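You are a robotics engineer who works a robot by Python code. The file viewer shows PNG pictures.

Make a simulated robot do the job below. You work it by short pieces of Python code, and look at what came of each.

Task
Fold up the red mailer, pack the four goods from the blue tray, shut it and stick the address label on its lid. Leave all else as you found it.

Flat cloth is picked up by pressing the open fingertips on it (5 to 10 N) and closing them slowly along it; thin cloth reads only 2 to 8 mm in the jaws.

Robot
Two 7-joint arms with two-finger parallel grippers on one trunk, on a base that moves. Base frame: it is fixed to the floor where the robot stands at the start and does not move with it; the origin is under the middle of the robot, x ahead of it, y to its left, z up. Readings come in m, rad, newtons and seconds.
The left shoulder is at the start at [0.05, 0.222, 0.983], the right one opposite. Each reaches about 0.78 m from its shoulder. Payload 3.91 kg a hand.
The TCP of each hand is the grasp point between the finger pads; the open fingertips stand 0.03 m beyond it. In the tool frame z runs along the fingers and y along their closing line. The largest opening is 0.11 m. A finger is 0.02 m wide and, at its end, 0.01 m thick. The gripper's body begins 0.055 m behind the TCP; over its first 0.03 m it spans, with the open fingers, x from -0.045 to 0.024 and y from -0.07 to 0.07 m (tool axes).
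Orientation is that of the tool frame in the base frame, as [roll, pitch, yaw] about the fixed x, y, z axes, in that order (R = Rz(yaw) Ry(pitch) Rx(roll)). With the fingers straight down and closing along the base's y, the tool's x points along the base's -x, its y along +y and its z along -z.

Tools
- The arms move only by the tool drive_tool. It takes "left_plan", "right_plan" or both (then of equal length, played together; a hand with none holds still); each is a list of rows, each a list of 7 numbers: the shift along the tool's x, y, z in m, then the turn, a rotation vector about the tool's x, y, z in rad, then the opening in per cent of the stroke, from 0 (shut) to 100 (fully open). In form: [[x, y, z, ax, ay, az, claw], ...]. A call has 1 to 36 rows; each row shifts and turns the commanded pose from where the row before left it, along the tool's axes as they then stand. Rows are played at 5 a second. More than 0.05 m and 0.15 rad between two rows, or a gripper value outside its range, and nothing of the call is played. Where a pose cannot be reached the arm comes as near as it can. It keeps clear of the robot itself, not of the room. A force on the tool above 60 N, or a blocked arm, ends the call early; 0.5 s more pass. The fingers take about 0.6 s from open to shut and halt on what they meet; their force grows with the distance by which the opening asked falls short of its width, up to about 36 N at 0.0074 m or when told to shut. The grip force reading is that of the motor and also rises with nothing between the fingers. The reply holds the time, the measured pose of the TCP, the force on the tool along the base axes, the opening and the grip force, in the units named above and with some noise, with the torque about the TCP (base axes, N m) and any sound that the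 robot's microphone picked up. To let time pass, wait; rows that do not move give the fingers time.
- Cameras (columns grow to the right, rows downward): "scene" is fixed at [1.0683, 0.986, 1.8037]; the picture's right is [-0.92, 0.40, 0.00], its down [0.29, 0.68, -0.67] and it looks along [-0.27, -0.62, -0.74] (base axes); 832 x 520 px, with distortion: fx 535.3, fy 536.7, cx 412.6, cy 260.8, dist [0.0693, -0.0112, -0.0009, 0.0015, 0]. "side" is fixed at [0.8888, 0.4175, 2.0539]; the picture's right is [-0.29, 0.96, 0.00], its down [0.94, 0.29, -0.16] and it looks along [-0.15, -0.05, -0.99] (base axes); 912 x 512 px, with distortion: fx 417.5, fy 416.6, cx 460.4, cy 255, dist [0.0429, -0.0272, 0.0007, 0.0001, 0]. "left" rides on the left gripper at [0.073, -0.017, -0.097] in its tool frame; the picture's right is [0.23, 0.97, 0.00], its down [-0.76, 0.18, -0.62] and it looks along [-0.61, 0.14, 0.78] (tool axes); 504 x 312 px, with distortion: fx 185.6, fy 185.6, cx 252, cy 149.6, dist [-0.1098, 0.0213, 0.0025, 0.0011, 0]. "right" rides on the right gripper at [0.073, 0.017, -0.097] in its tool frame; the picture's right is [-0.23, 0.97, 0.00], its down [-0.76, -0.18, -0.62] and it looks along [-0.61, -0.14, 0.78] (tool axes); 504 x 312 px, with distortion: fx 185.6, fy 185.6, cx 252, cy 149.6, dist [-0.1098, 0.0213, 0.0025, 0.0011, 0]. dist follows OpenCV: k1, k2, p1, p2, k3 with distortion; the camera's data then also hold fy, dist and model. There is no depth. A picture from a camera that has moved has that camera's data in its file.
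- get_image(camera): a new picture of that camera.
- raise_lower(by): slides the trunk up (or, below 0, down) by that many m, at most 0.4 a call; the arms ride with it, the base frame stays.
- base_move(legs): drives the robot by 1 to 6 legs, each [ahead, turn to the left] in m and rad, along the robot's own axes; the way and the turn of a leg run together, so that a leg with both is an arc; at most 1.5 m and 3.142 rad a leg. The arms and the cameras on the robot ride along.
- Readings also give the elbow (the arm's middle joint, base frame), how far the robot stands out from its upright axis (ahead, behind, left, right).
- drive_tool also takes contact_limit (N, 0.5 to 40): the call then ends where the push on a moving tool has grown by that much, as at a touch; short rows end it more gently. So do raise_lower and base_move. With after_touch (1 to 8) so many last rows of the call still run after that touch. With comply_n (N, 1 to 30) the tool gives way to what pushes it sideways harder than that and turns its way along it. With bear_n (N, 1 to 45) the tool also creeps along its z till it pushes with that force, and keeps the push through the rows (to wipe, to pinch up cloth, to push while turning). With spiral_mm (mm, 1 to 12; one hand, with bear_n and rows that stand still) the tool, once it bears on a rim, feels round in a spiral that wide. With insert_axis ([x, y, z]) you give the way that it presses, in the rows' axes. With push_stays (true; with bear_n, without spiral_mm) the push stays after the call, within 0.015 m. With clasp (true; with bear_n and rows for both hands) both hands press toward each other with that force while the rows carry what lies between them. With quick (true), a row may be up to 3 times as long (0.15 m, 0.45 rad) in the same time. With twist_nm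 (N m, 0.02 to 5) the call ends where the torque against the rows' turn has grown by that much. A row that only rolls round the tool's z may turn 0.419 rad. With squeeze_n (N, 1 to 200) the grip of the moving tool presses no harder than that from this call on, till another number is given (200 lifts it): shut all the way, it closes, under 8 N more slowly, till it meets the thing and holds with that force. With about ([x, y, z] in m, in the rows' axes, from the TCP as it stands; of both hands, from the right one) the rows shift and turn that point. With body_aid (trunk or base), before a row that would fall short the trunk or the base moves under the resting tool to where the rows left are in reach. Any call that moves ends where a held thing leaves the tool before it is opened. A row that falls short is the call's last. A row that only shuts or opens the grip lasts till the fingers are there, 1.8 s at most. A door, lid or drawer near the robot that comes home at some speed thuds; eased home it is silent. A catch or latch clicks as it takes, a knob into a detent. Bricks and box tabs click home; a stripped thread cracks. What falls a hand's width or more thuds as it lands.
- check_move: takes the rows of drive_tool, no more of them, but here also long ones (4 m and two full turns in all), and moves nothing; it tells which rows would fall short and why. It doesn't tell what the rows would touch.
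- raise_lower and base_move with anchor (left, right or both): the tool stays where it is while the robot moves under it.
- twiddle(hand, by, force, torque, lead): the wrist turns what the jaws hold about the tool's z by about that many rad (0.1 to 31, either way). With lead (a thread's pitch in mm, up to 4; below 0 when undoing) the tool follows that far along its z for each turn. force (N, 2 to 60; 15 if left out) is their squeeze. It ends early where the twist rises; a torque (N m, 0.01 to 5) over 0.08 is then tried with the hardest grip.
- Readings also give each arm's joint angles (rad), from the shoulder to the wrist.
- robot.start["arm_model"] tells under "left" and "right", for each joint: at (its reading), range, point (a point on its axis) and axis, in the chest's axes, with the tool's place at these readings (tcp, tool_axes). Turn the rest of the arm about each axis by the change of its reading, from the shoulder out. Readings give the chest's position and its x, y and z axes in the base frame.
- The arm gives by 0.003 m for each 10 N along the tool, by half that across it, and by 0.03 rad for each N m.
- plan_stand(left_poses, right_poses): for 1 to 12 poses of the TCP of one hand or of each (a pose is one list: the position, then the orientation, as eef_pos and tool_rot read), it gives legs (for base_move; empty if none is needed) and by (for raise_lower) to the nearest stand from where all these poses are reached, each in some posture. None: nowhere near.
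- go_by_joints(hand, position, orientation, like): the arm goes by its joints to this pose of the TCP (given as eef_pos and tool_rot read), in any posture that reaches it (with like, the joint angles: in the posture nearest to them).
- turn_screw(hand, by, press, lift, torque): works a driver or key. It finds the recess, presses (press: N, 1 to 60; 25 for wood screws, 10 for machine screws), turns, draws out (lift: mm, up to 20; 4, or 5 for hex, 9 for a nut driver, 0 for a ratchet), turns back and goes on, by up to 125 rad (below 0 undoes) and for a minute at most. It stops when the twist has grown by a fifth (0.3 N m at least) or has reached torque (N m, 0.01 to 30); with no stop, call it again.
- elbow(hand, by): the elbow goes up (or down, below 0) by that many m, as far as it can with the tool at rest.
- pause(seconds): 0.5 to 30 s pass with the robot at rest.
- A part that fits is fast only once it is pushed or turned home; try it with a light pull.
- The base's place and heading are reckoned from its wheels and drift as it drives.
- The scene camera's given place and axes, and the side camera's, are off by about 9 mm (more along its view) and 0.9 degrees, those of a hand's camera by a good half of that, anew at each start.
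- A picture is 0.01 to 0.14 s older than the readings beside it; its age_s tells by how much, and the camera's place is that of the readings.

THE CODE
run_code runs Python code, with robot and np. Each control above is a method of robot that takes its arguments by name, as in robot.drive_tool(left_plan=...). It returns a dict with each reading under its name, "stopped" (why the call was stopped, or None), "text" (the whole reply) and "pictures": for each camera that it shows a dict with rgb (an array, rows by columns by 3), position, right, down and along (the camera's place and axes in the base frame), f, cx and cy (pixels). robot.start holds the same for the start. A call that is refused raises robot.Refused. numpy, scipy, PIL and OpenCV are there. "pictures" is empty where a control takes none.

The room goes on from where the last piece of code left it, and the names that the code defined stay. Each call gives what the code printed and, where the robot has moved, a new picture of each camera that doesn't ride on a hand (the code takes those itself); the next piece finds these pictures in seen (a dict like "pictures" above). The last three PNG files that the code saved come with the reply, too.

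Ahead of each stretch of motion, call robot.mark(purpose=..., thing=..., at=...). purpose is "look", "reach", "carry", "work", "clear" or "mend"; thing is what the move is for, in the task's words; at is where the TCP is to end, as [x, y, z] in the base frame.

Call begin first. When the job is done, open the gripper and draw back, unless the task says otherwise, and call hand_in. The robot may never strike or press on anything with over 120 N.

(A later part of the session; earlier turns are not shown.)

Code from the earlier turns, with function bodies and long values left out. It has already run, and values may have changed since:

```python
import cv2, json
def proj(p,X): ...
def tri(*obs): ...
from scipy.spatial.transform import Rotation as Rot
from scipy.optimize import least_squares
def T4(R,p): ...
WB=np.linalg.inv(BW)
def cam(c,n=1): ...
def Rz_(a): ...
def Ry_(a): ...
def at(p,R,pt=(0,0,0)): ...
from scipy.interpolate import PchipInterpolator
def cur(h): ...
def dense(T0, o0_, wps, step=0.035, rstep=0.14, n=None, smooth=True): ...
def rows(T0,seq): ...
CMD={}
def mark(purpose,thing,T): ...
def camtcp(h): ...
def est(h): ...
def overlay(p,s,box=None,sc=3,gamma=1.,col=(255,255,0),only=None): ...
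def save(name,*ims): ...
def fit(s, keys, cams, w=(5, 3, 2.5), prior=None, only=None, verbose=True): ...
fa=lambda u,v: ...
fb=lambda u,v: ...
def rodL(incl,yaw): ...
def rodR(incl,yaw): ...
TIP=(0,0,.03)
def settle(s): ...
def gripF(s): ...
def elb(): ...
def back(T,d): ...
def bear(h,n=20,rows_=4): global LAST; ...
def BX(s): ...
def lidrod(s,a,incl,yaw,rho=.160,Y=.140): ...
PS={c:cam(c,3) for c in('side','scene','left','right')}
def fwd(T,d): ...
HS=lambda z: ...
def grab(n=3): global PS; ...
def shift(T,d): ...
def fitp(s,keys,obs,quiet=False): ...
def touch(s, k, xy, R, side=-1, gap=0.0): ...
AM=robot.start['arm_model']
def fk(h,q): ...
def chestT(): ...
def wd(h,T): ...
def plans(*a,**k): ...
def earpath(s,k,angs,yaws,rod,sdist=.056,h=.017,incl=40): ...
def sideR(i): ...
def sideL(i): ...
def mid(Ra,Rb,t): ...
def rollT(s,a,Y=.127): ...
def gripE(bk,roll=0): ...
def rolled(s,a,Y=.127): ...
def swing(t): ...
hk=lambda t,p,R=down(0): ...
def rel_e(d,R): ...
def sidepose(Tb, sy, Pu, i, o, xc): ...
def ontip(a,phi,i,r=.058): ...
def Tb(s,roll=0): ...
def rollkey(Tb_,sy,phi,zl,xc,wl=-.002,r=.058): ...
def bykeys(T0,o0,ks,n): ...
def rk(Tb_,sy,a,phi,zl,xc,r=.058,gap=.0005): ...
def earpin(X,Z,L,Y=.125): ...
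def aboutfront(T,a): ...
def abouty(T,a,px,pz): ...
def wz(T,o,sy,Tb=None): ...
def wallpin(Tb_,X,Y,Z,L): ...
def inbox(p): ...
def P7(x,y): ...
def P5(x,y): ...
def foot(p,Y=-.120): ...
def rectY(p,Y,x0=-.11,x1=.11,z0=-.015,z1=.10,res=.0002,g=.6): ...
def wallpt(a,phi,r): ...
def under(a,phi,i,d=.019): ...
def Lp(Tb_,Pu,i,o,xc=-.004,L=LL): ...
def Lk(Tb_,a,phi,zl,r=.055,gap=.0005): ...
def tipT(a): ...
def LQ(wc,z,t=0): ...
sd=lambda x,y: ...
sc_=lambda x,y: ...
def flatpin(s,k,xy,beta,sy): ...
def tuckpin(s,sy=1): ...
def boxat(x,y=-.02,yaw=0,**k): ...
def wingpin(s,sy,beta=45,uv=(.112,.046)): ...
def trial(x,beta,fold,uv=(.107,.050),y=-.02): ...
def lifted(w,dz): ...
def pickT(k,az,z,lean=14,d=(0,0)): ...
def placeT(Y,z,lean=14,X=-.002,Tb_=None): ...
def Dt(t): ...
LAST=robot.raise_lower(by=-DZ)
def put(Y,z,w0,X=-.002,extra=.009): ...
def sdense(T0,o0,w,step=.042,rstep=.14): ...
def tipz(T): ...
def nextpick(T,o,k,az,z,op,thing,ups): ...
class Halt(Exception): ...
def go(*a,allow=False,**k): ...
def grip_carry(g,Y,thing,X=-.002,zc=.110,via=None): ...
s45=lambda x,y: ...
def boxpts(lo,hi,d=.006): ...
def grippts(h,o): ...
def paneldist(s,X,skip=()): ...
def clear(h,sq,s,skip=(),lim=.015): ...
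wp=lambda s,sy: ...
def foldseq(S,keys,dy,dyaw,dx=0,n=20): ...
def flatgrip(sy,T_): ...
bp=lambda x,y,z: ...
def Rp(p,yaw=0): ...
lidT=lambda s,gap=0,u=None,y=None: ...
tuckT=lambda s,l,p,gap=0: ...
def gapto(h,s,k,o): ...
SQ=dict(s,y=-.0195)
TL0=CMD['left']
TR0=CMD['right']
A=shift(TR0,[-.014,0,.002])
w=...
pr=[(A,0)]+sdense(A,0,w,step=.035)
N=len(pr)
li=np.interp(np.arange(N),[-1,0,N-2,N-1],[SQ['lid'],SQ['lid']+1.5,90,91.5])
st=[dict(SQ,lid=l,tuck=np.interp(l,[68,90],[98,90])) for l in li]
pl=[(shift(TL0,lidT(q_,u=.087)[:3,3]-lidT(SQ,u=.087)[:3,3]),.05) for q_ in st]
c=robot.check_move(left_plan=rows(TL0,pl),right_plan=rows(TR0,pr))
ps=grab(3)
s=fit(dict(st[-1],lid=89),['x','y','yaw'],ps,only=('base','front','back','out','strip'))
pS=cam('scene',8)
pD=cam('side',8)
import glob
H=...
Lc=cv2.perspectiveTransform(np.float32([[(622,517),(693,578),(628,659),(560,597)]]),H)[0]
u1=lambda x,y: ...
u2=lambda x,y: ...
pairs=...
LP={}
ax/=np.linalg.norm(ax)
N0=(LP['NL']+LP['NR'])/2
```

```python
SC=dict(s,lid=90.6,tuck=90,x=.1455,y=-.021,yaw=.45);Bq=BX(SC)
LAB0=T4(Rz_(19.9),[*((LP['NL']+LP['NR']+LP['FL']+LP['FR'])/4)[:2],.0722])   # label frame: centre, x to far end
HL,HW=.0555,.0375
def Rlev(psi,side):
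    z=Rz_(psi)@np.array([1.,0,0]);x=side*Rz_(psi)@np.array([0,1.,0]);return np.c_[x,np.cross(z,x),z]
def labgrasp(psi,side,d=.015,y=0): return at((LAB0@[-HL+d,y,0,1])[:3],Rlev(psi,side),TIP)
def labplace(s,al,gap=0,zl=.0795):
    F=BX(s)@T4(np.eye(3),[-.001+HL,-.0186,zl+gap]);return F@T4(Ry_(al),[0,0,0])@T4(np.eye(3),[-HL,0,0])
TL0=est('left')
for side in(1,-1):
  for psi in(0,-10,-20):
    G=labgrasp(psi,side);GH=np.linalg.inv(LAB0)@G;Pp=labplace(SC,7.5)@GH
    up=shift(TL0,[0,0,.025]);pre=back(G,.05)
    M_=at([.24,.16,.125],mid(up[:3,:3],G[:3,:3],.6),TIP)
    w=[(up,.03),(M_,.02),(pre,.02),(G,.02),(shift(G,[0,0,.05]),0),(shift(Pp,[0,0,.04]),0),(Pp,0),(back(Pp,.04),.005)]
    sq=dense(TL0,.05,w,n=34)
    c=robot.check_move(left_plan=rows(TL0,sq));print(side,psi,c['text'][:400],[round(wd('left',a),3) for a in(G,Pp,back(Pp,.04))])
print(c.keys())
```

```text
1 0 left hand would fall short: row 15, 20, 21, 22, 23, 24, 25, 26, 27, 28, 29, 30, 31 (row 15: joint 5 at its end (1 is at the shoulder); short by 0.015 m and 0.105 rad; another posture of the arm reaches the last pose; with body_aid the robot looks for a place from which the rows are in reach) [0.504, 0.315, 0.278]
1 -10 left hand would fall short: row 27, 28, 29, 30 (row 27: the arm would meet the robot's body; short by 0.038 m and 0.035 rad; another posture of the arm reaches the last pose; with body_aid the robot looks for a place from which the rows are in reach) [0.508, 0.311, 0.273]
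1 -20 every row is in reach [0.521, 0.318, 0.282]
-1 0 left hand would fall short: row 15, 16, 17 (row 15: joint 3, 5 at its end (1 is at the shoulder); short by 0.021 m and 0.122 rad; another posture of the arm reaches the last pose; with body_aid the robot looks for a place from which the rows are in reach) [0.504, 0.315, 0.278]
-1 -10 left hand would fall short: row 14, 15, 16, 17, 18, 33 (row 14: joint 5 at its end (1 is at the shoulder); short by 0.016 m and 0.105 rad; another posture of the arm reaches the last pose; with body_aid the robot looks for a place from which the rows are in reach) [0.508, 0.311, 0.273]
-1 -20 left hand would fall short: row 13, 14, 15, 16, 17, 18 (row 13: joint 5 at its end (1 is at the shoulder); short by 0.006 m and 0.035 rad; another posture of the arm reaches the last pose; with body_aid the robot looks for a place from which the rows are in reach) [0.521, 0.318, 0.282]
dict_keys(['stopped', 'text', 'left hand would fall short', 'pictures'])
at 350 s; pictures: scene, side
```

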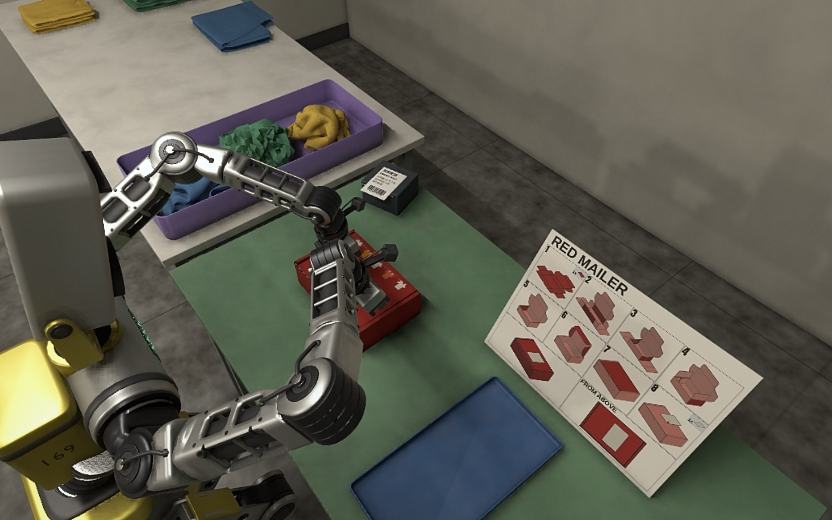

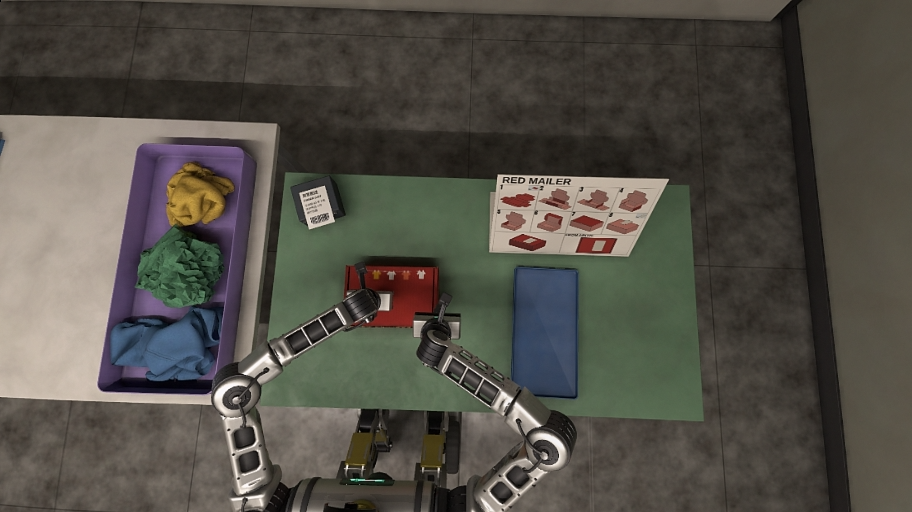

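```python
RNG=np.array(AM['left']['range']);CT=chestT()
def fkW(q,h='left'):
    T_,P=fk(h,q);return CT@T_,P@CT[:3,:3].T+CT[:3,3]
q0=np.array(LAST['left_joint angles']);print(fkW(q0)[0][:3,3],cur('left')[:3,3],fkW(q0)[1][3],(WB@np.r_[LAST['left_elbow'],1])[:3])
def ikq(T_,qi,fix=None,wreg=1e-3):
    def res(q):
        F=fkW(q)[0];r=np.r_[(F[:3,3]-T_[:3,3])*10,Rot.from_matrix(F[:3,:3]@T_[:3,:3].T).as_rotvec(),wreg*(q-qi)]
        return r if fix is None else np.r_[r,q[fix[0]]-fix[1]]
    o_=least_squares(res,np.clip(qi,RNG[:,0]+1e-3,RNG[:,1]-1e-3),bounds=(RNG[:,0],RNG[:,1]),max_nfev=80);return o_.x,np.linalg.norm(o_.fun[:6])
for psi in(-5,-15):
    G=labgrasp(psi,1,y=.015);GH=np.linalg.inv(LAB0)@G;Pp=labplace(SC,8)@GH
    for nm,T_ in(('grasp',G),('place',Pp)):
        for seed in([1.5,.5,-1.2,1.5,-2.3,.8,0],[1.5,.5,-1.2,1.5,.8,-.8,0]):
            for q3 in(-2.2,-1.7,-1.2,-.7):
                best=min((ikq(T_,np.r_[seed[:2],q3,seed[3:6],q7],(2,q3)) for q7 in(-2,0,2)),key=lambda a:a[1])
                if best[1]<.005: print(psi,nm,best[0].round(2),'elbow',fkW(best[0])[1][3].round(3))
```

```text
[0.1433 0.0155 0.1088] [0.1426 0.0147 0.109 ] [-0.0648  0.2361  0.3598] [-0.0635  0.2363  0.3607]
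-5 grasp [ 1.57  0.56 -2.2   1.23 -0.54 -0.76  0.94] elbow [-0.076  0.348  0.229]
-5 grasp [ 1.3   0.65 -1.7   1.23 -0.64 -0.62  0.62] elbow [-0.097  0.367  0.172]
-5 grasp [ 1.02  0.62 -1.2   1.23 -0.66 -0.48  0.26] elbow [-0.117  0.361  0.114]
-5 grasp [ 0.78  0.47 -0.7   1.23 -0.5  -0.33 -0.31] elbow [-0.136  0.327  0.058]
-5 grasp [ 1.57  0.56 -2.2   1.23 -0.54 -0.76  0.94] elbow [-0.076  0.348  0.229]
-5 grasp [ 1.3   0.65 -1.7   1.23 -0.64 -0.62  0.62] elbow [-0.097  0.367  0.172]
-5 grasp [ 1.02  0.62 -1.2   1.23 -0.66 -0.48  0.26] elbow [-0.117  0.361  0.114]
-5 grasp [ 0.78  0.47 -0.7   1.23 -0.5  -0.33 -0.31] elbow [-0.136  0.327  0.058]
-5 place [ 1.73  0.42 -2.2   2.19 -0.23 -1.32  0.59] elbow [-0.059  0.309  0.273]
-5 place [ 1.24  0.59 -1.7   2.19 -0.31 -1.2   0.11] elbow [-0.093  0.353  0.154]
-5 place [ 1.73  0.42 -2.2   2.19 -0.23 -1.32  0.59] elbow [-0.059  0.309  0.273]
-5 place [ 1.24  0.59 -1.7   2.19 -0.31 -1.2   0.11] elbow [-0.093  0.353  0.154]
-5 place [ 0.75  0.54 -1.2   2.19 -0.32 -1.06 -0.35] elbow [-0.151  0.34   0.051]
-5 place [ 0.26  0.21 -0.7   2.19 -0.22 -0.9  -1.02] elbow [-0.246  0.252 -0.039]
-15 grasp [ 1.56  0.61 -2.2   1.17 -0.92 -0.62  1.25] elbow [-0.083  0.36   0.226]
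-15 grasp [ 1.3   0.69 -1.7   1.17 -1.03 -0.43  1.  ] elbow [-0.104  0.378  0.174]
-15 grasp [ 1.03  0.66 -1.2   1.17 -1.03 -0.24  0.65] elbow [-0.122  0.372  0.121]
-15 grasp [ 1.56  0.61 -2.2   1.17 -0.92 -0.62  1.25] elbow [-0.083  0.36   0.226]
-15 grasp [ 1.3   0.69 -1.7   1.17 -1.03 -0.43  1.  ] elbow [-0.104  0.378  0.174]
-15 grasp [ 1.03  0.66 -1.2   1.17 -1.03 -0.24  0.65] elbow [-0.122  0.372  0.121]
-15 grasp [ 0.8   0.53 -0.7   1.17  0.06 -0.09 -0.81] elbow [-0.137  0.342  0.068]
-15 place [ 1.71  0.56 -2.2   2.18 -0.41 -1.05  0.62] elbow [-0.077  0.348  0.265]
-15 place [ 1.25  0.71 -1.7   2.18 -0.35 -0.9   0.16] elbow [-0.111  0.382  0.163]
-15 place [ 1.71  0.56 -2.2   2.18 -0.41 -1.05  0.62] elbow [-0.077  0.348  0.265]
-15 place [ 1.25  0.71 -1.7   2.18 -0.35 -0.9   0.16] elbow [-0.111  0.382  0.163]
-15 place [ 0.79  0.67 -1.2   2.18 -0.21 -0.79 -0.32] elbow [-0.157  0.373  0.073]
-15 place [ 0.34  0.38 -0.7   2.18  0.06 -0.75 -1.03] elbow [-0.228  0.303 -0.019]
at 350 s; pictures: none, as the robot has not moved
```

```python
PSI=0;YG=.012
G=labgrasp(PSI,1,d=.016,y=YG);GH=np.linalg.inv(LAB0)@G;Pp=labplace(SC,8)@GH
pre=shift(back(G,.055),[0,0,.006])
qp,e=ikq(pre,np.array([1.57,.5,-2.2,1.5,-.4,-.9,.8]),(2,-2.2));print(qp,e)
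TL0=est('left');ql,e=ikq(shift(TL0,[0,.004,.022]),q0,wreg=.01)
qm=(ql+qp)/2+np.array([.08,.10,0,0,0,0,0])
f=PchipInterpolator([0,.5,1],np.array([ql,qm,qp]))
def pathq(n):
    Ts=[fkW(f(t))[0] for t in np.linspace(0,1,n)];return Ts
Ts=pathq(18);sq=[(T_,float(np.interp(i,[0,3,12],[.05,.05,.024]))) for i,T_ in enumerate(Ts)];sq[-1]=(pre,.024)
A=np.array(rows(TL0,sq));print(np.linalg.norm(A[:,:3],axis=1).round(3),np.linalg.norm(A[:,3:6],axis=1).round(3))
for T_,_ in sq: print((T_@[0,0,.03,1])[:3].round(3),T_[:3,2].round(2),(T_@[0,0,-.19,1])[:3].round(3))
clear('left',sq+[(G,.02),(Pp,0),(back(Pp,.035),.005)],SC,lim=.025)
rest=dense(pre,.024,[(G,.02),(shift(G,[0,0,.06]),0),(shift(Pp,[0,0,.05]),0),(Pp,0),(back(Pp,.04),.005)],n=16)
c=robot.check_move(left_plan=rows(TL0,sq+rest));print(c['text'])
```

```text
[ 1.6141  0.6556 -2.2     1.5423 -0.3948 -0.9983  0.737 ] 1.50337119877489e-07
[0.022 0.013 0.013 0.013 0.013 0.014 0.014 0.015 0.015 0.016 0.017 0.019 0.022 0.024 0.027 0.029 0.03  0.031] [0.    0.146 0.145 0.143 0.141 0.139 0.136 0.133 0.13  0.127 0.126 0.125 0.124 0.122 0.121 0.12  0.119 0.118]
[0.148 0.019 0.102] [ 0.17 -0.   -0.99] [0.11  0.019 0.318]
[0.16  0.01  0.101] [ 0.2  -0.14 -0.97] [0.116 0.041 0.315]
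[0.173 0.003 0.103] [ 0.23 -0.27 -0.94] [0.122 0.061 0.309]
[ 0.187 -0.003  0.107] [ 0.28 -0.38 -0.88] [0.126 0.081 0.301]
[ 0.201 -0.006  0.113] [ 0.33 -0.48 -0.81] [0.129 0.099 0.292]
[ 0.216 -0.007  0.12 ] [ 0.39 -0.56 -0.74] [0.131 0.115 0.282]
[ 0.231 -0.005  0.127] [ 0.45 -0.61 -0.65] [0.132 0.13  0.27 ]
[0.246 0.    0.135] [ 0.52 -0.65 -0.56] [0.132 0.143 0.257]
[0.26  0.008 0.142] [ 0.58 -0.67 -0.47] [0.131 0.154 0.244]
[0.273 0.018 0.148] [ 0.65 -0.66 -0.38] [0.13  0.163 0.23 ]
[0.285 0.033 0.151] [ 0.72 -0.63 -0.29] [0.127 0.172 0.215]
[0.296 0.051 0.151] [ 0.78 -0.58 -0.22] [0.124 0.179 0.198]
[0.305 0.073 0.147] [ 0.84 -0.52 -0.15] [0.12  0.186 0.18 ]
[0.312 0.097 0.139] [ 0.9  -0.43 -0.1 ] [0.115 0.193 0.161]
[0.315 0.124 0.128] [ 0.94 -0.34 -0.06] [0.108 0.198 0.141]
[0.314 0.151 0.114] [ 0.97 -0.23 -0.03] [0.1   0.202 0.12 ]
[0.31  0.179 0.097] [ 0.99 -0.12 -0.01] [0.091 0.204 0.099]
[0.301 0.205 0.078] [1. 0. 0.] [0.081 0.205 0.078]
  left 0 ['finger-lid 21']
  left 1 ['finger-lid 15']
  left 2 ['finger-lid 12']
  left 3 ['finger-lid 11']
  left 4 ['finger-lid 13']
  left 5 ['finger-lid 18']
  left 6 ['finger-lid 23']
  left 11 ['body-stripL 25']
  left 12 ['body-outL 15']
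  left 13 ['body-outL 13']
  left 19 ['finger-lid 3']
  left 20 ['finger-lid 6']
every row is in reach
at 350 s; pictures: scene, side
```

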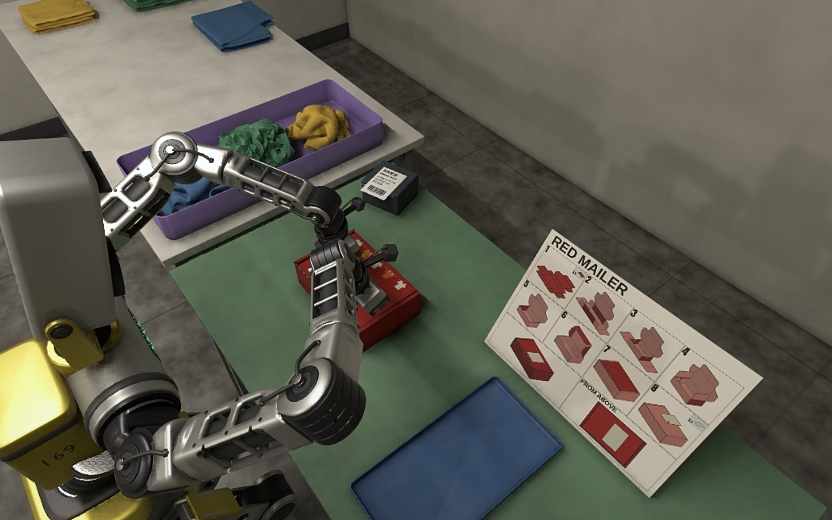

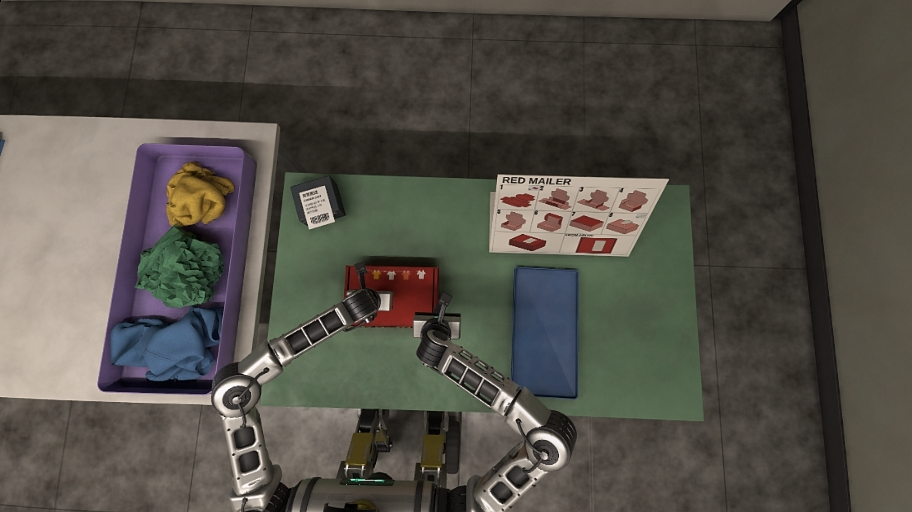

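```python
ql,e=ikq(shift(TL0,[0,.008,.032]),q0,wreg=.01)
qm=(ql+qp)/2+np.array([.11,.13,0,0,0,0,0])
f=PchipInterpolator([0,.5,1],np.array([ql,qm,qp]))
Ts=pathq(19);sq=[(T_,float(np.interp(i,[0,3,12],[.05,.05,.024]))) for i,T_ in enumerate(Ts)];sq[-1]=(pre,.024)
A=np.array(rows(CMD['left'],sq));print(np.linalg.norm(A[:,:3],axis=1).max(),np.linalg.norm(A[:,3:6],axis=1).max())
clear('left',sq,SC,lim=.025)
c=robot.check_move(left_plan=rows(CMD['left'],sq+rest));print(c['text']);assert 'every row' in c['text']
mark('reach','address label',pre)
try:
    r=go(left=sq,raw=True)
except Halt as e: print('HALT',e)
ps=grab(4)
save('a.png',overlay(PS['left'],None,None,2.5))
save('b.png',overlay(PS['right'],None,None,2.5,gamma=.7))
save('c.png',overlay(PS['scene'],None,(280,150,440,360),5,gamma=.7))
```

```text
0.03787960837625389 0.14320925608040735
every row is in reach
t 353.9 stopped: None {"left joints allow a turn about the tool's z of": [4.014, -5.411], 'stops so far': '2, the hardest at 82 N'}
  left p [0.2724 0.2079 0.0684] z [ 1.     0.006 -0.007] F [-0.1  0.1  0.1] M [ 0.02  0.03 -0.01] op 0.0238 0.1 q [ 1.57  0.66 -2.16  1.52 -0.41 -0.99  0.72] 
   err left [ 1.404   2.6208 -9.8414] mm 0.55 deg; rows 19
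at 354 s; pictures: scene, side, a.png, b.png, c.png
```

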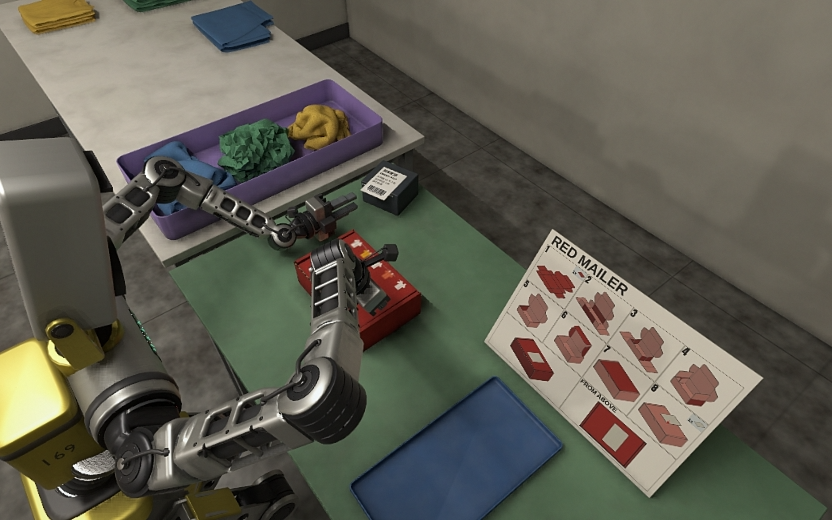

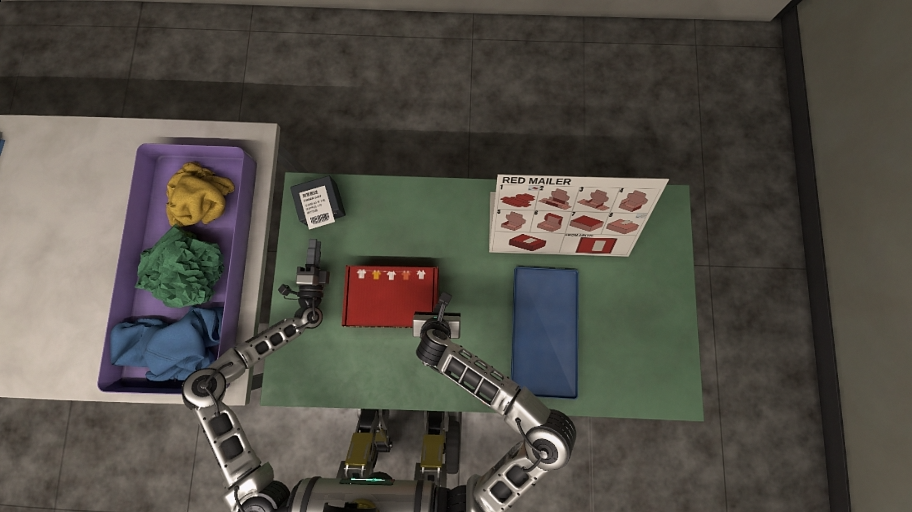

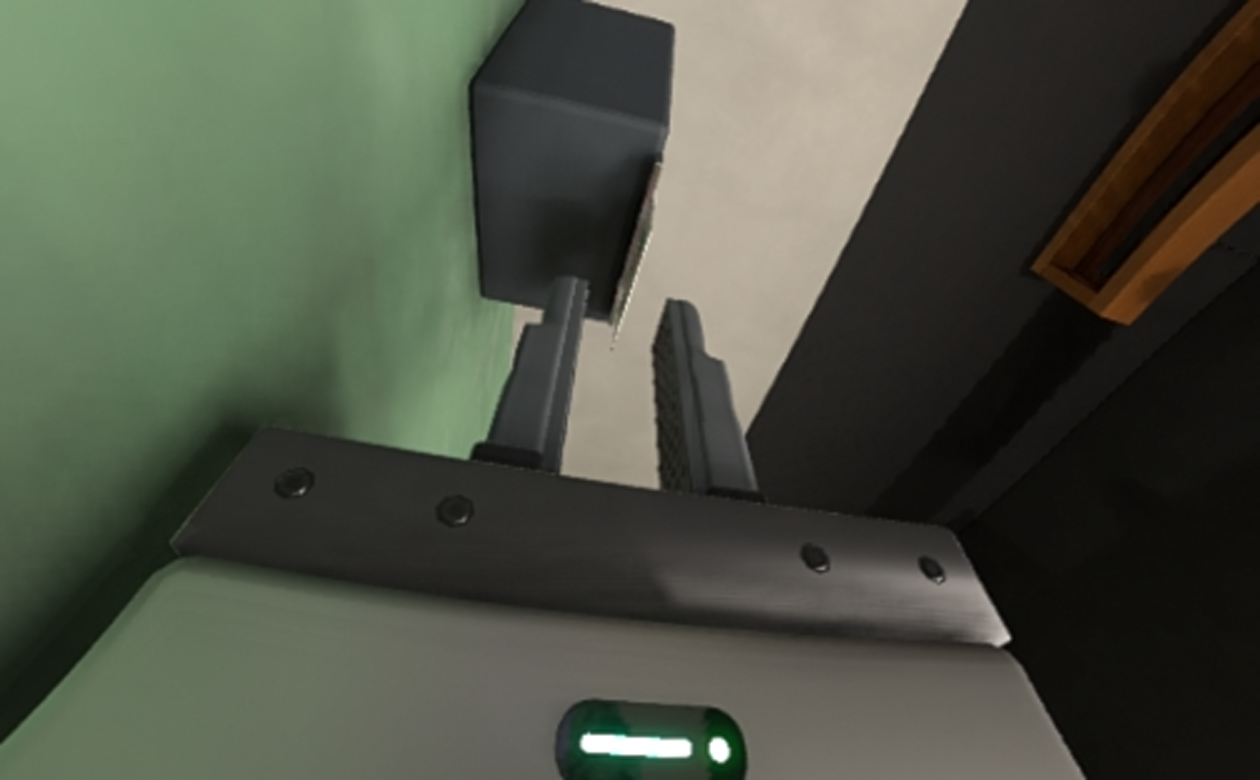

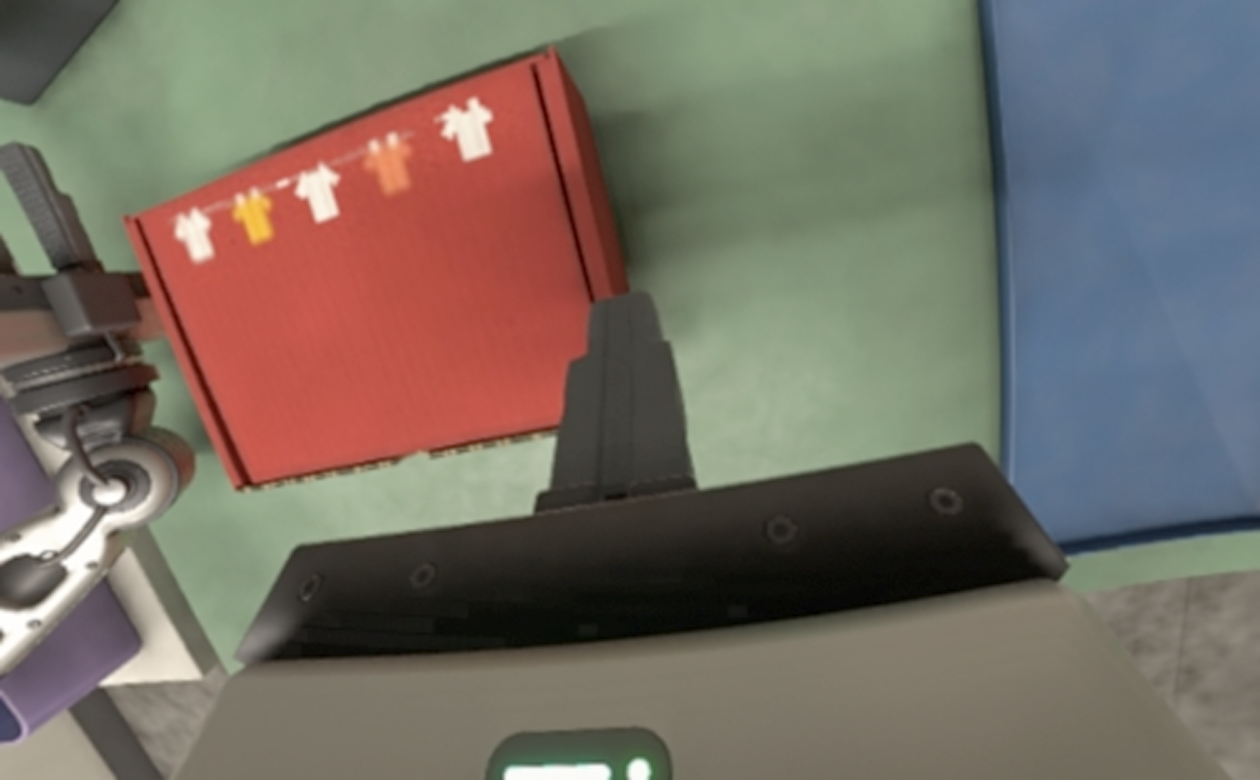

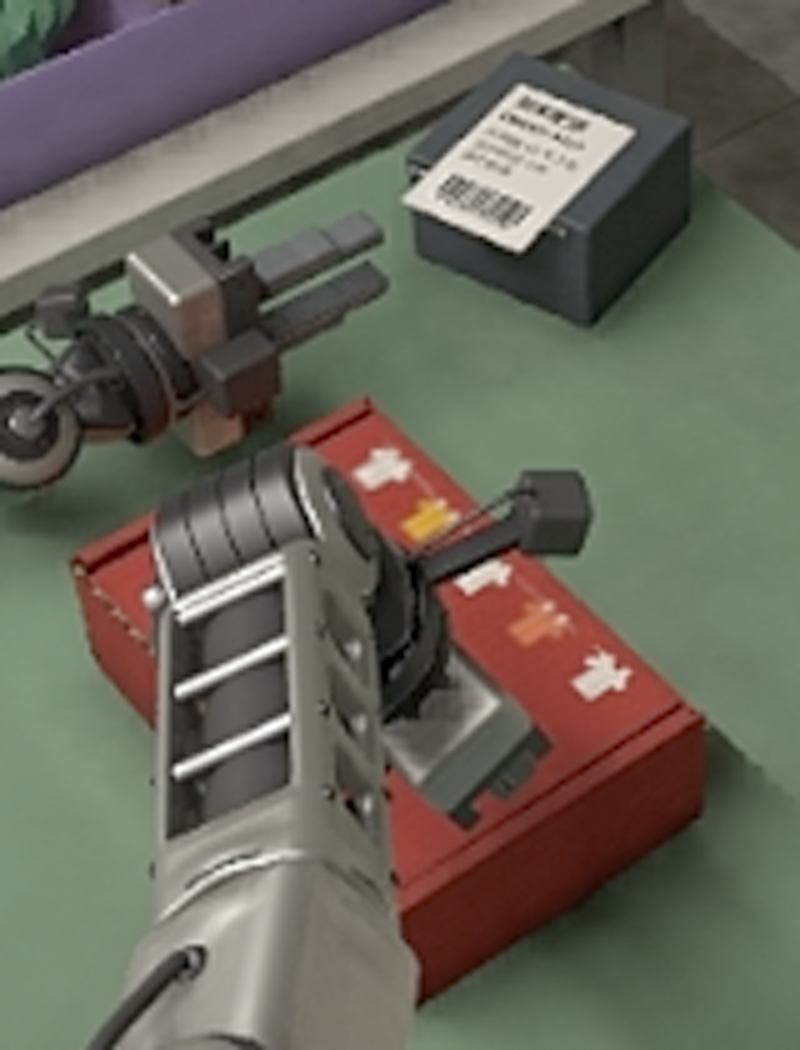

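```python
pL=cam('left',8);im=overlay(pL,None,(215,40,290,160),8,gamma=.7)
for k,col in(('NL',(255,0,0)),('NR',(0,255,0)),('dNL',(255,255,0)),('dNR',(255,255,0)),('barR',(0,255,255))):
    a=(proj(pL,LP[k])[0]-[215,40]+.5)*8-.5;cv2.circle(im,tuple(int(v) for v in a),4,col,1);print(k,a)
save('a.png',im)
print(est('left'),cur('left'),camtcp('left'))
```

```text
NL [356.0302 469.5934]
NR [210.4752 820.0411]
dNL [370.4295 112.3644]
dNR [229.8838 738.3205]
barR [212.4616 715.4737]
[[-0.0058  0.0075  1.      0.2717]
 [ 1.     -0.0017  0.0058  0.2084]
 [ 0.0017  1.     -0.0075  0.0684]
 [ 0.      0.      0.      1.    ]] [[-0.0062  0.0072  1.      0.2724]
 [ 1.      0.001   0.0062  0.2079]
 [-0.001   1.     -0.0072  0.0684]
 [ 0.      0.      0.      1.    ]] [[-0.0053  0.0078  1.      0.2711]
 [ 1.     -0.0044  0.0054  0.2089]
 [ 0.0044  1.     -0.0077  0.0685]
 [ 0.      0.      0.      1.    ]]
at 354 s; pictures: a.png
```

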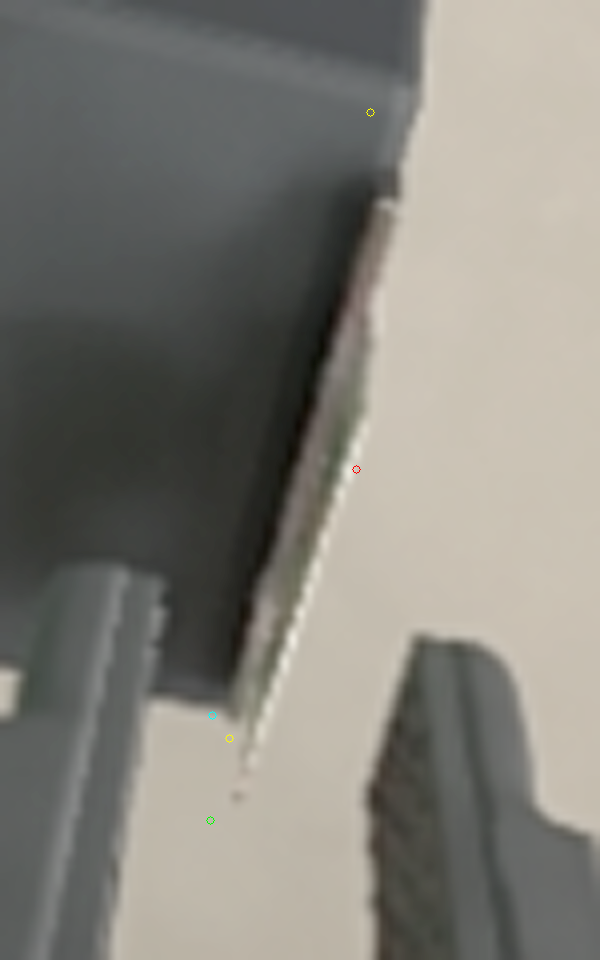

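```python
u3=lambda x,y:((x+.5)/8-.5+215,(y+.5)/8-.5+40)
for k,c_ in(('NL',(363,425)),('NR',(237,798))):
    a,b=pairs[k];X,e=tri((pS,u1(*a)),(pD,u2(*b)),(pL,u3(*c_)),(pL,u3(*c_)),(pL,u3(*c_)));print(k,X,e*1000,'tool',(np.linalg.inv(camtcp('left'))@np.r_[X,1])[:3]);LP[k+'2']=X
SC=fit(SC,['x','y','yaw'],ps,only=('base','front','back','out','strip'))
# finger mid-plane check in the picture
for p_ in([.01,.012,.03],[.01,-.012,.03],[-.01,.012,.03],[-.01,-.012,.03]): print(p_,(proj(pL,(camtcp('left')@np.r_[p_,1])[:3])[0]-[215,40]+.5)*8-.5)
```

```text
NL [0.3312 0.2266 0.073 ] 3.0124022743528696 tool [0.0174 0.0049 0.0601]
NR [0.3585 0.1549 0.0721] 3.2129846092481045 tool [-0.0544  0.0046  0.0871]
[34, 124, 0, 134] {'x': (0.1453, 0.0002), 'y': (-0.021, 0.0002), 'yaw': (0.2807, 0.0958)}
[0.01, 0.012, 0.03] [413.9245 640.3678]
[0.01, -0.012, 0.03] [169.4278 588.5151]
[-0.01, 0.012, 0.03] [360.8753 803.9701]
[-0.01, -0.012, 0.03] [134.0342 759.4884]
at 354 s; pictures: none, as the robot has not moved
```

```python
N0=(LP['NL2']+LP['NR2'])/2;LAB0=T4(Rz_(20.2),[0,0,0]);LAB0[:3,3]=N0+HL*LAB0[:3,0];LAB0[2,3]=.0726;print(LAB0[:3,3])
G=labgrasp(0,1,d=.016,y=.010);TL0=est('left')
sq=dense(TL0,.024,[(back(G,.03),.024),(G,.022,.015)],n=3)
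mark('reach','address label',G)
try:
    r=go(left=sq,raw=True,start={'left':TL0})
    print(np.linalg.inv(G)@est('left'))
except Halt as e: print('HALT',e)
ps=grab(4)
save('a.png',overlay(PS['left'],None,(170,20,330,200),6,gamma=.7))
save('c.png',overlay(PS['scene'],None,(320,150,440,250),8,gamma=.7))
```

```text
[0.3969 0.2099 0.0726]
t 355.0 stopped: None {"left joints allow a turn about the tool's z of": [4.014, -5.585], 'stops so far': '2, the hardest at 82 N'}
  left p [0.3234 0.2038 0.0721] z [ 1.    -0.001 -0.002] F [ 0.5 -0.4 -0.3] M [ 0.01 -0.    0.02] op 0.0218 0.0 q [ 1.53  0.55 -2.11  1.25 -0.42 -0.83  0.77] 
   err left [-3.0523 -1.9205 -0.5414] mm 0.15 deg; rows 3
[[ 1.     -0.0001 -0.0003 -0.0023]
 [ 0.0001  1.     -0.003  -0.0007]
 [ 0.0003  0.003   1.     -0.0029]
 [ 0.      0.      0.      1.    ]]
at 355 s; pictures: scene, side, a.png, c.png
```

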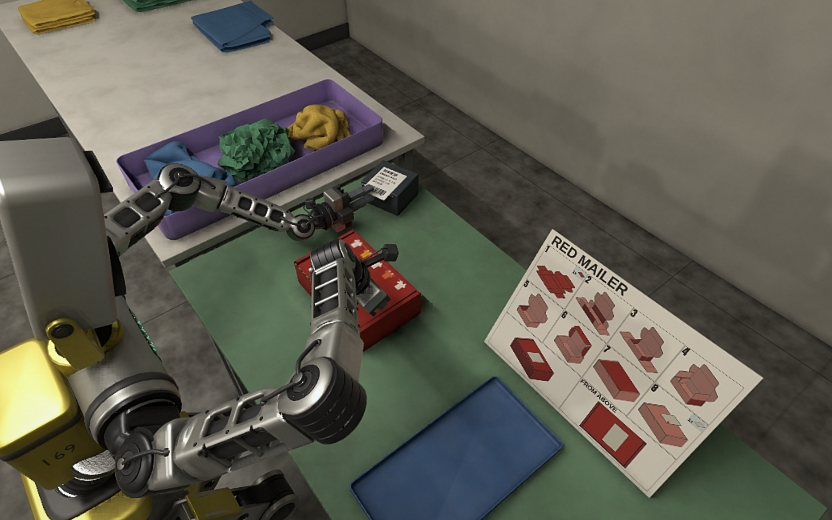

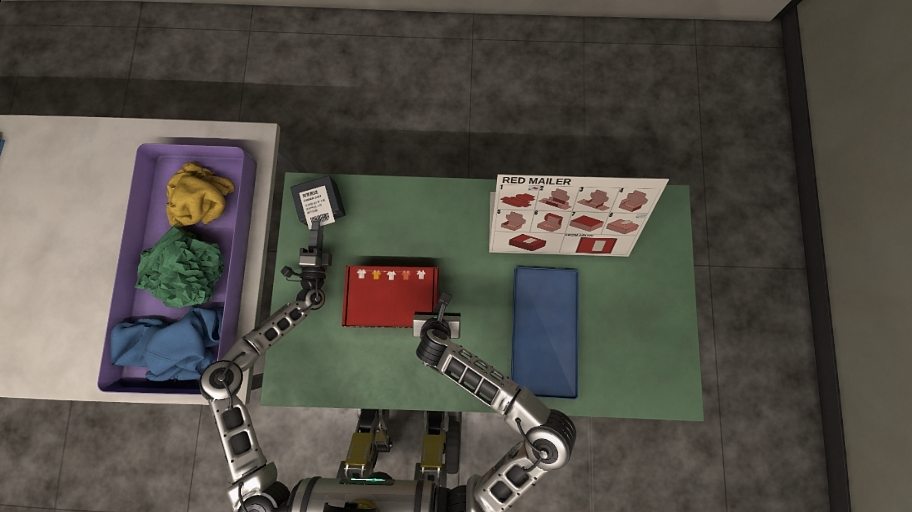

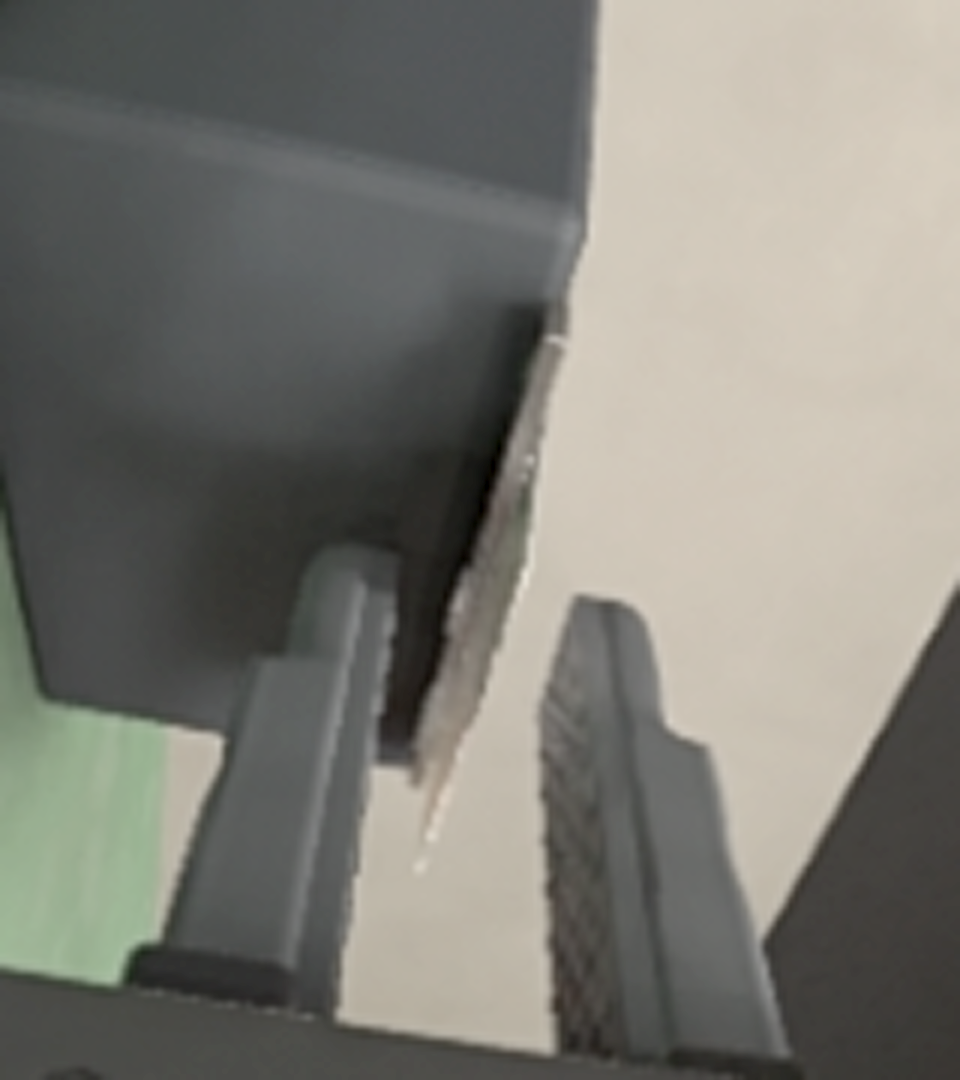

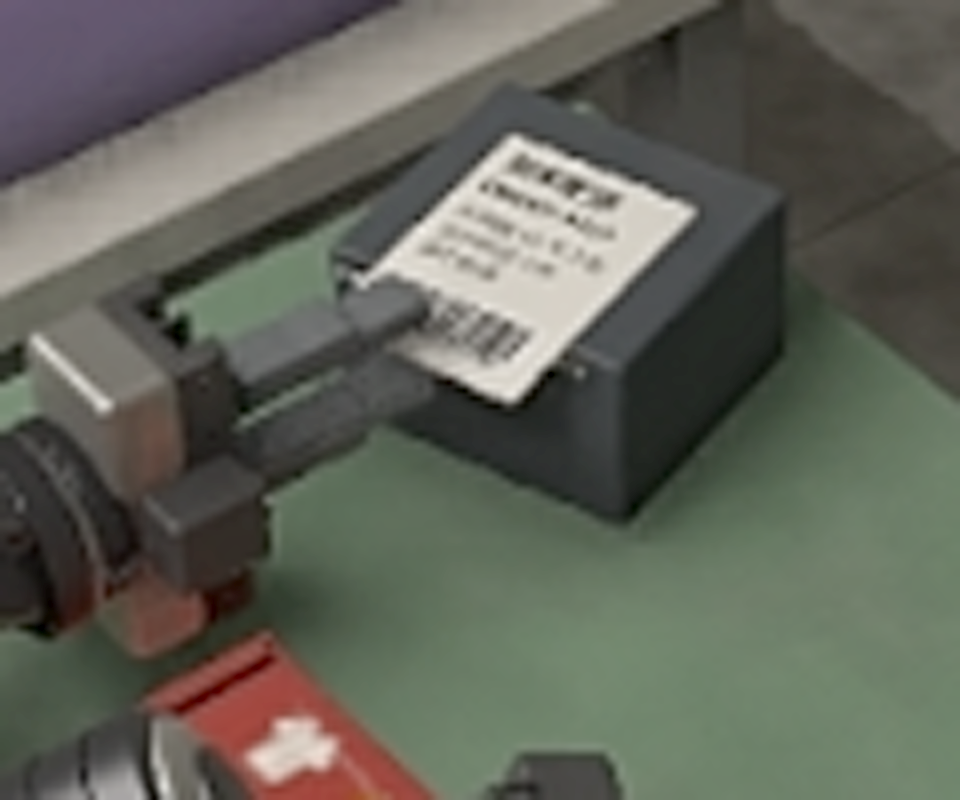

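```python
TL0=est('left');G1=shift(TL0,[.0025,0,.0007])
try:
    r=go(left=[(G1,.010),(G1,0)],raw=True,start={'left':TL0},squeeze_n=25)
except Halt as e: print('HALT',e)
ps=grab(3);GE=est('left')
save('a.png',overlay(PS['left'],None,(170,20,330,200),6,gamma=.7))
save('c.png',overlay(PS['scene'],None,(320,150,440,250),8,gamma=.7))
```

```text
t 360.2 stopped: None {"left joints allow a turn about the tool's z of": [4.014, -5.585], 'stops so far': '2, the hardest at 82 N'}
  left p [0.3267 0.2041 0.0751] z [ 1.    -0.001  0.003] F [-0.8  1.5  2.5] M [ 0.03 -0.15  0.01] op 0.0011 4.4 q [ 1.52  0.54 -2.11  1.23 -0.42 -0.83  0.77] 
   err left [0.6851 0.7132 2.479 ] mm 0.34 deg; rows 2
at 360 s; pictures: scene, side, a.png, c.png
```

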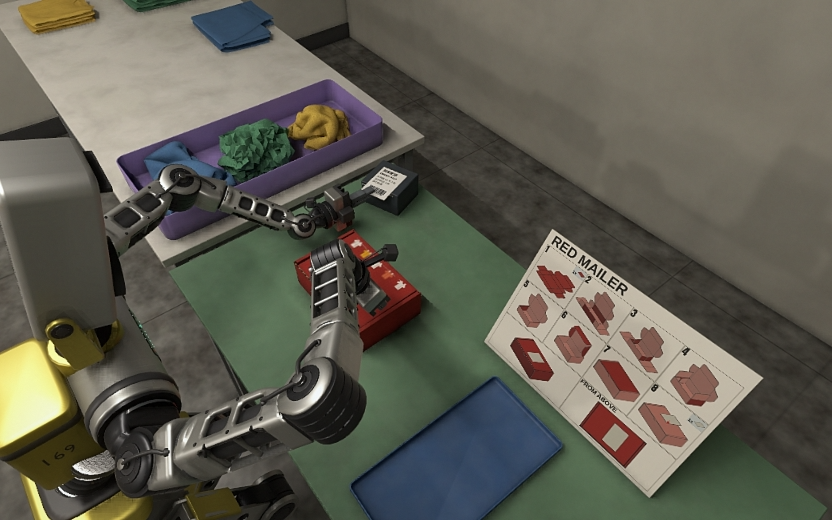

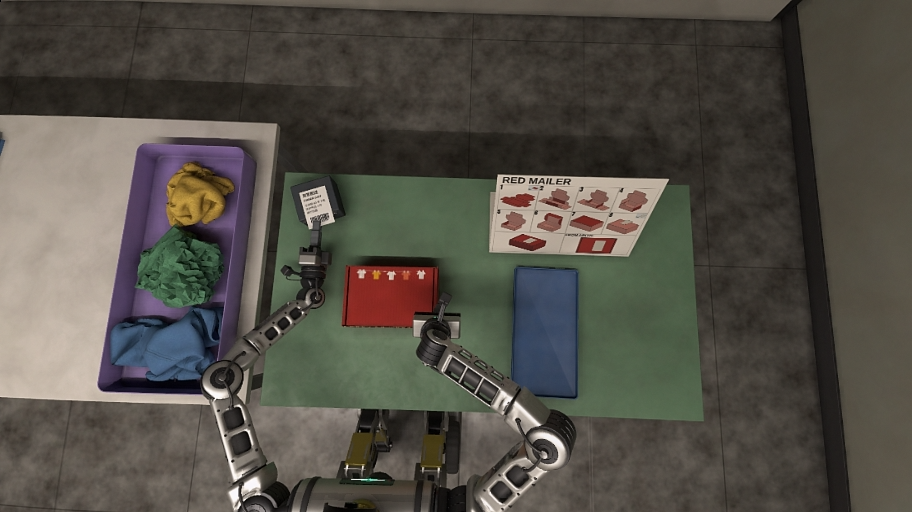

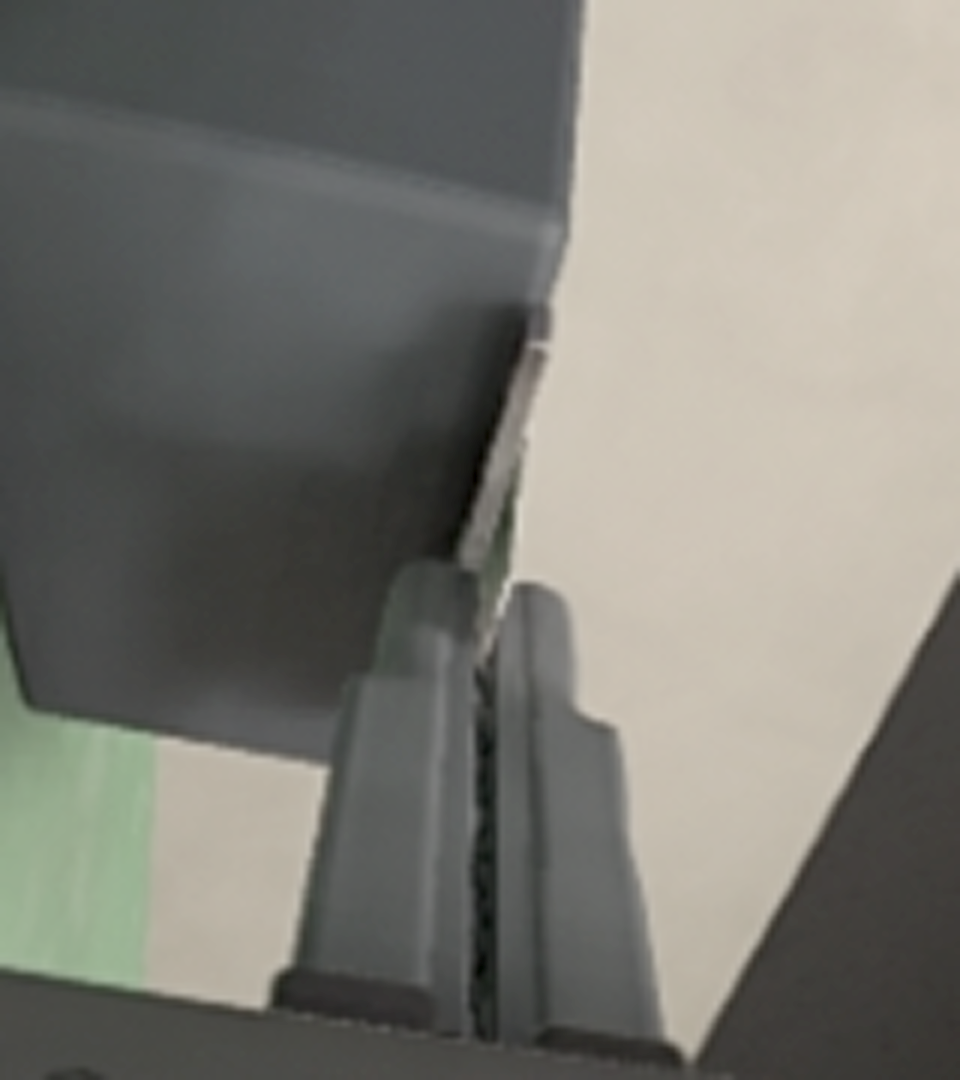

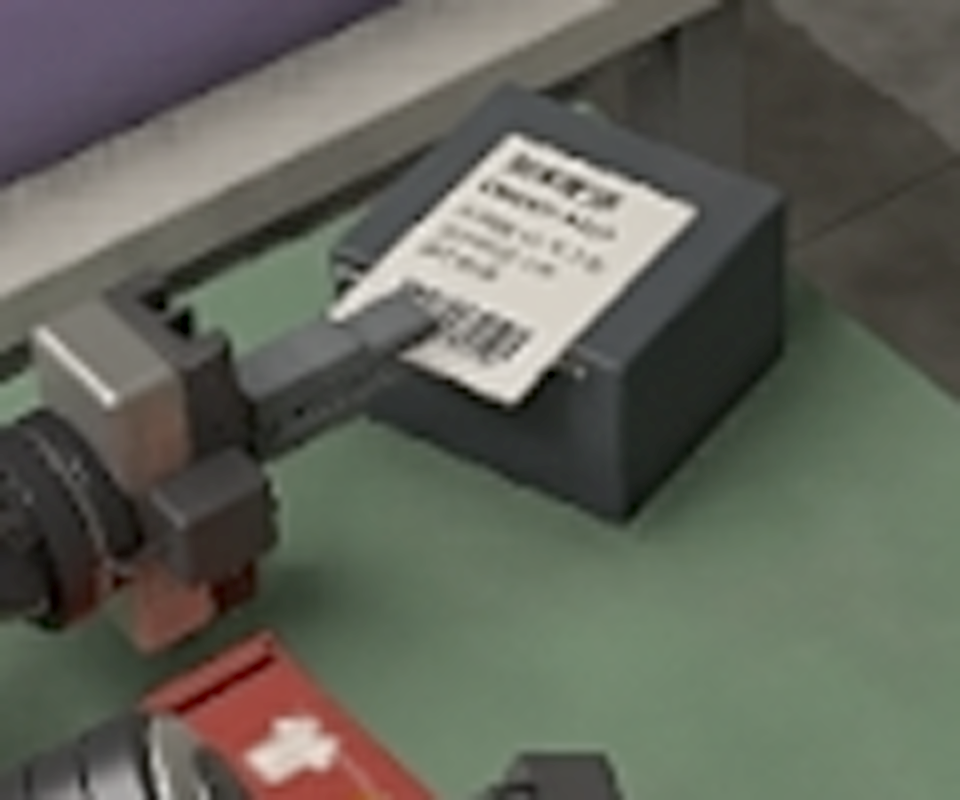

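```python
G1=CMD['left'];axl=LAB0[:3,0]
mark('carry','address label',shift(G1,-.008*axl+[0,0,.014]))
try:
    r=go(left=[(G1,0)],raw=True,squeeze_n=200)
    r=go(left=[(shift(G1,(-.008*axl+[0,0,.014])*f_),0) for f_ in(.25,.5,.75,1)],raw=True,contact_limit=14)
except Halt as e: print('HALT',e)
ps=grab(3)
save('a.png',overlay(PS['left'],None,(170,20,330,200),6,gamma=.7))
save('c.png',overlay(PS['scene'],None,(320,150,440,250),8,gamma=.7))
```

```text
t 360.6 stopped: None {"left joints allow a turn about the tool's z of": [4.014, -5.585], 'stops so far': '2, the hardest at 82 N'}
  left p [0.3266 0.204  0.0748] z [1.    0.003 0.006] F [0.9 3.2 4.3] M [ 0.08 -0.21  0.05] op 0.0011 4.8 q [ 1.52  0.54 -2.1   1.23 -0.43 -0.83  0.78] 
   err left [0.6534 0.6183 2.179 ] mm 0.55 deg; rows 1
t 361.9 stopped: None {"left joints allow a turn about the tool's z of": [4.014, -5.411], 'stops so far': '2, the hardest at 82 N'}
  left p [0.3165 0.1967 0.0829] z [ 1.    -0.004 -0.016] F [ 0.6  0.5 -0.8] M [ 0.   -0.02  0.01] op 0.0004 3.6 q [ 1.58  0.56 -2.13  1.32 -0.36 -0.84  0.72] 
   err left [-1.9955 -3.9792 -3.721 ] mm 0.81 deg; rows 4
at 362 s; pictures: scene, side, a.png, c.png
```

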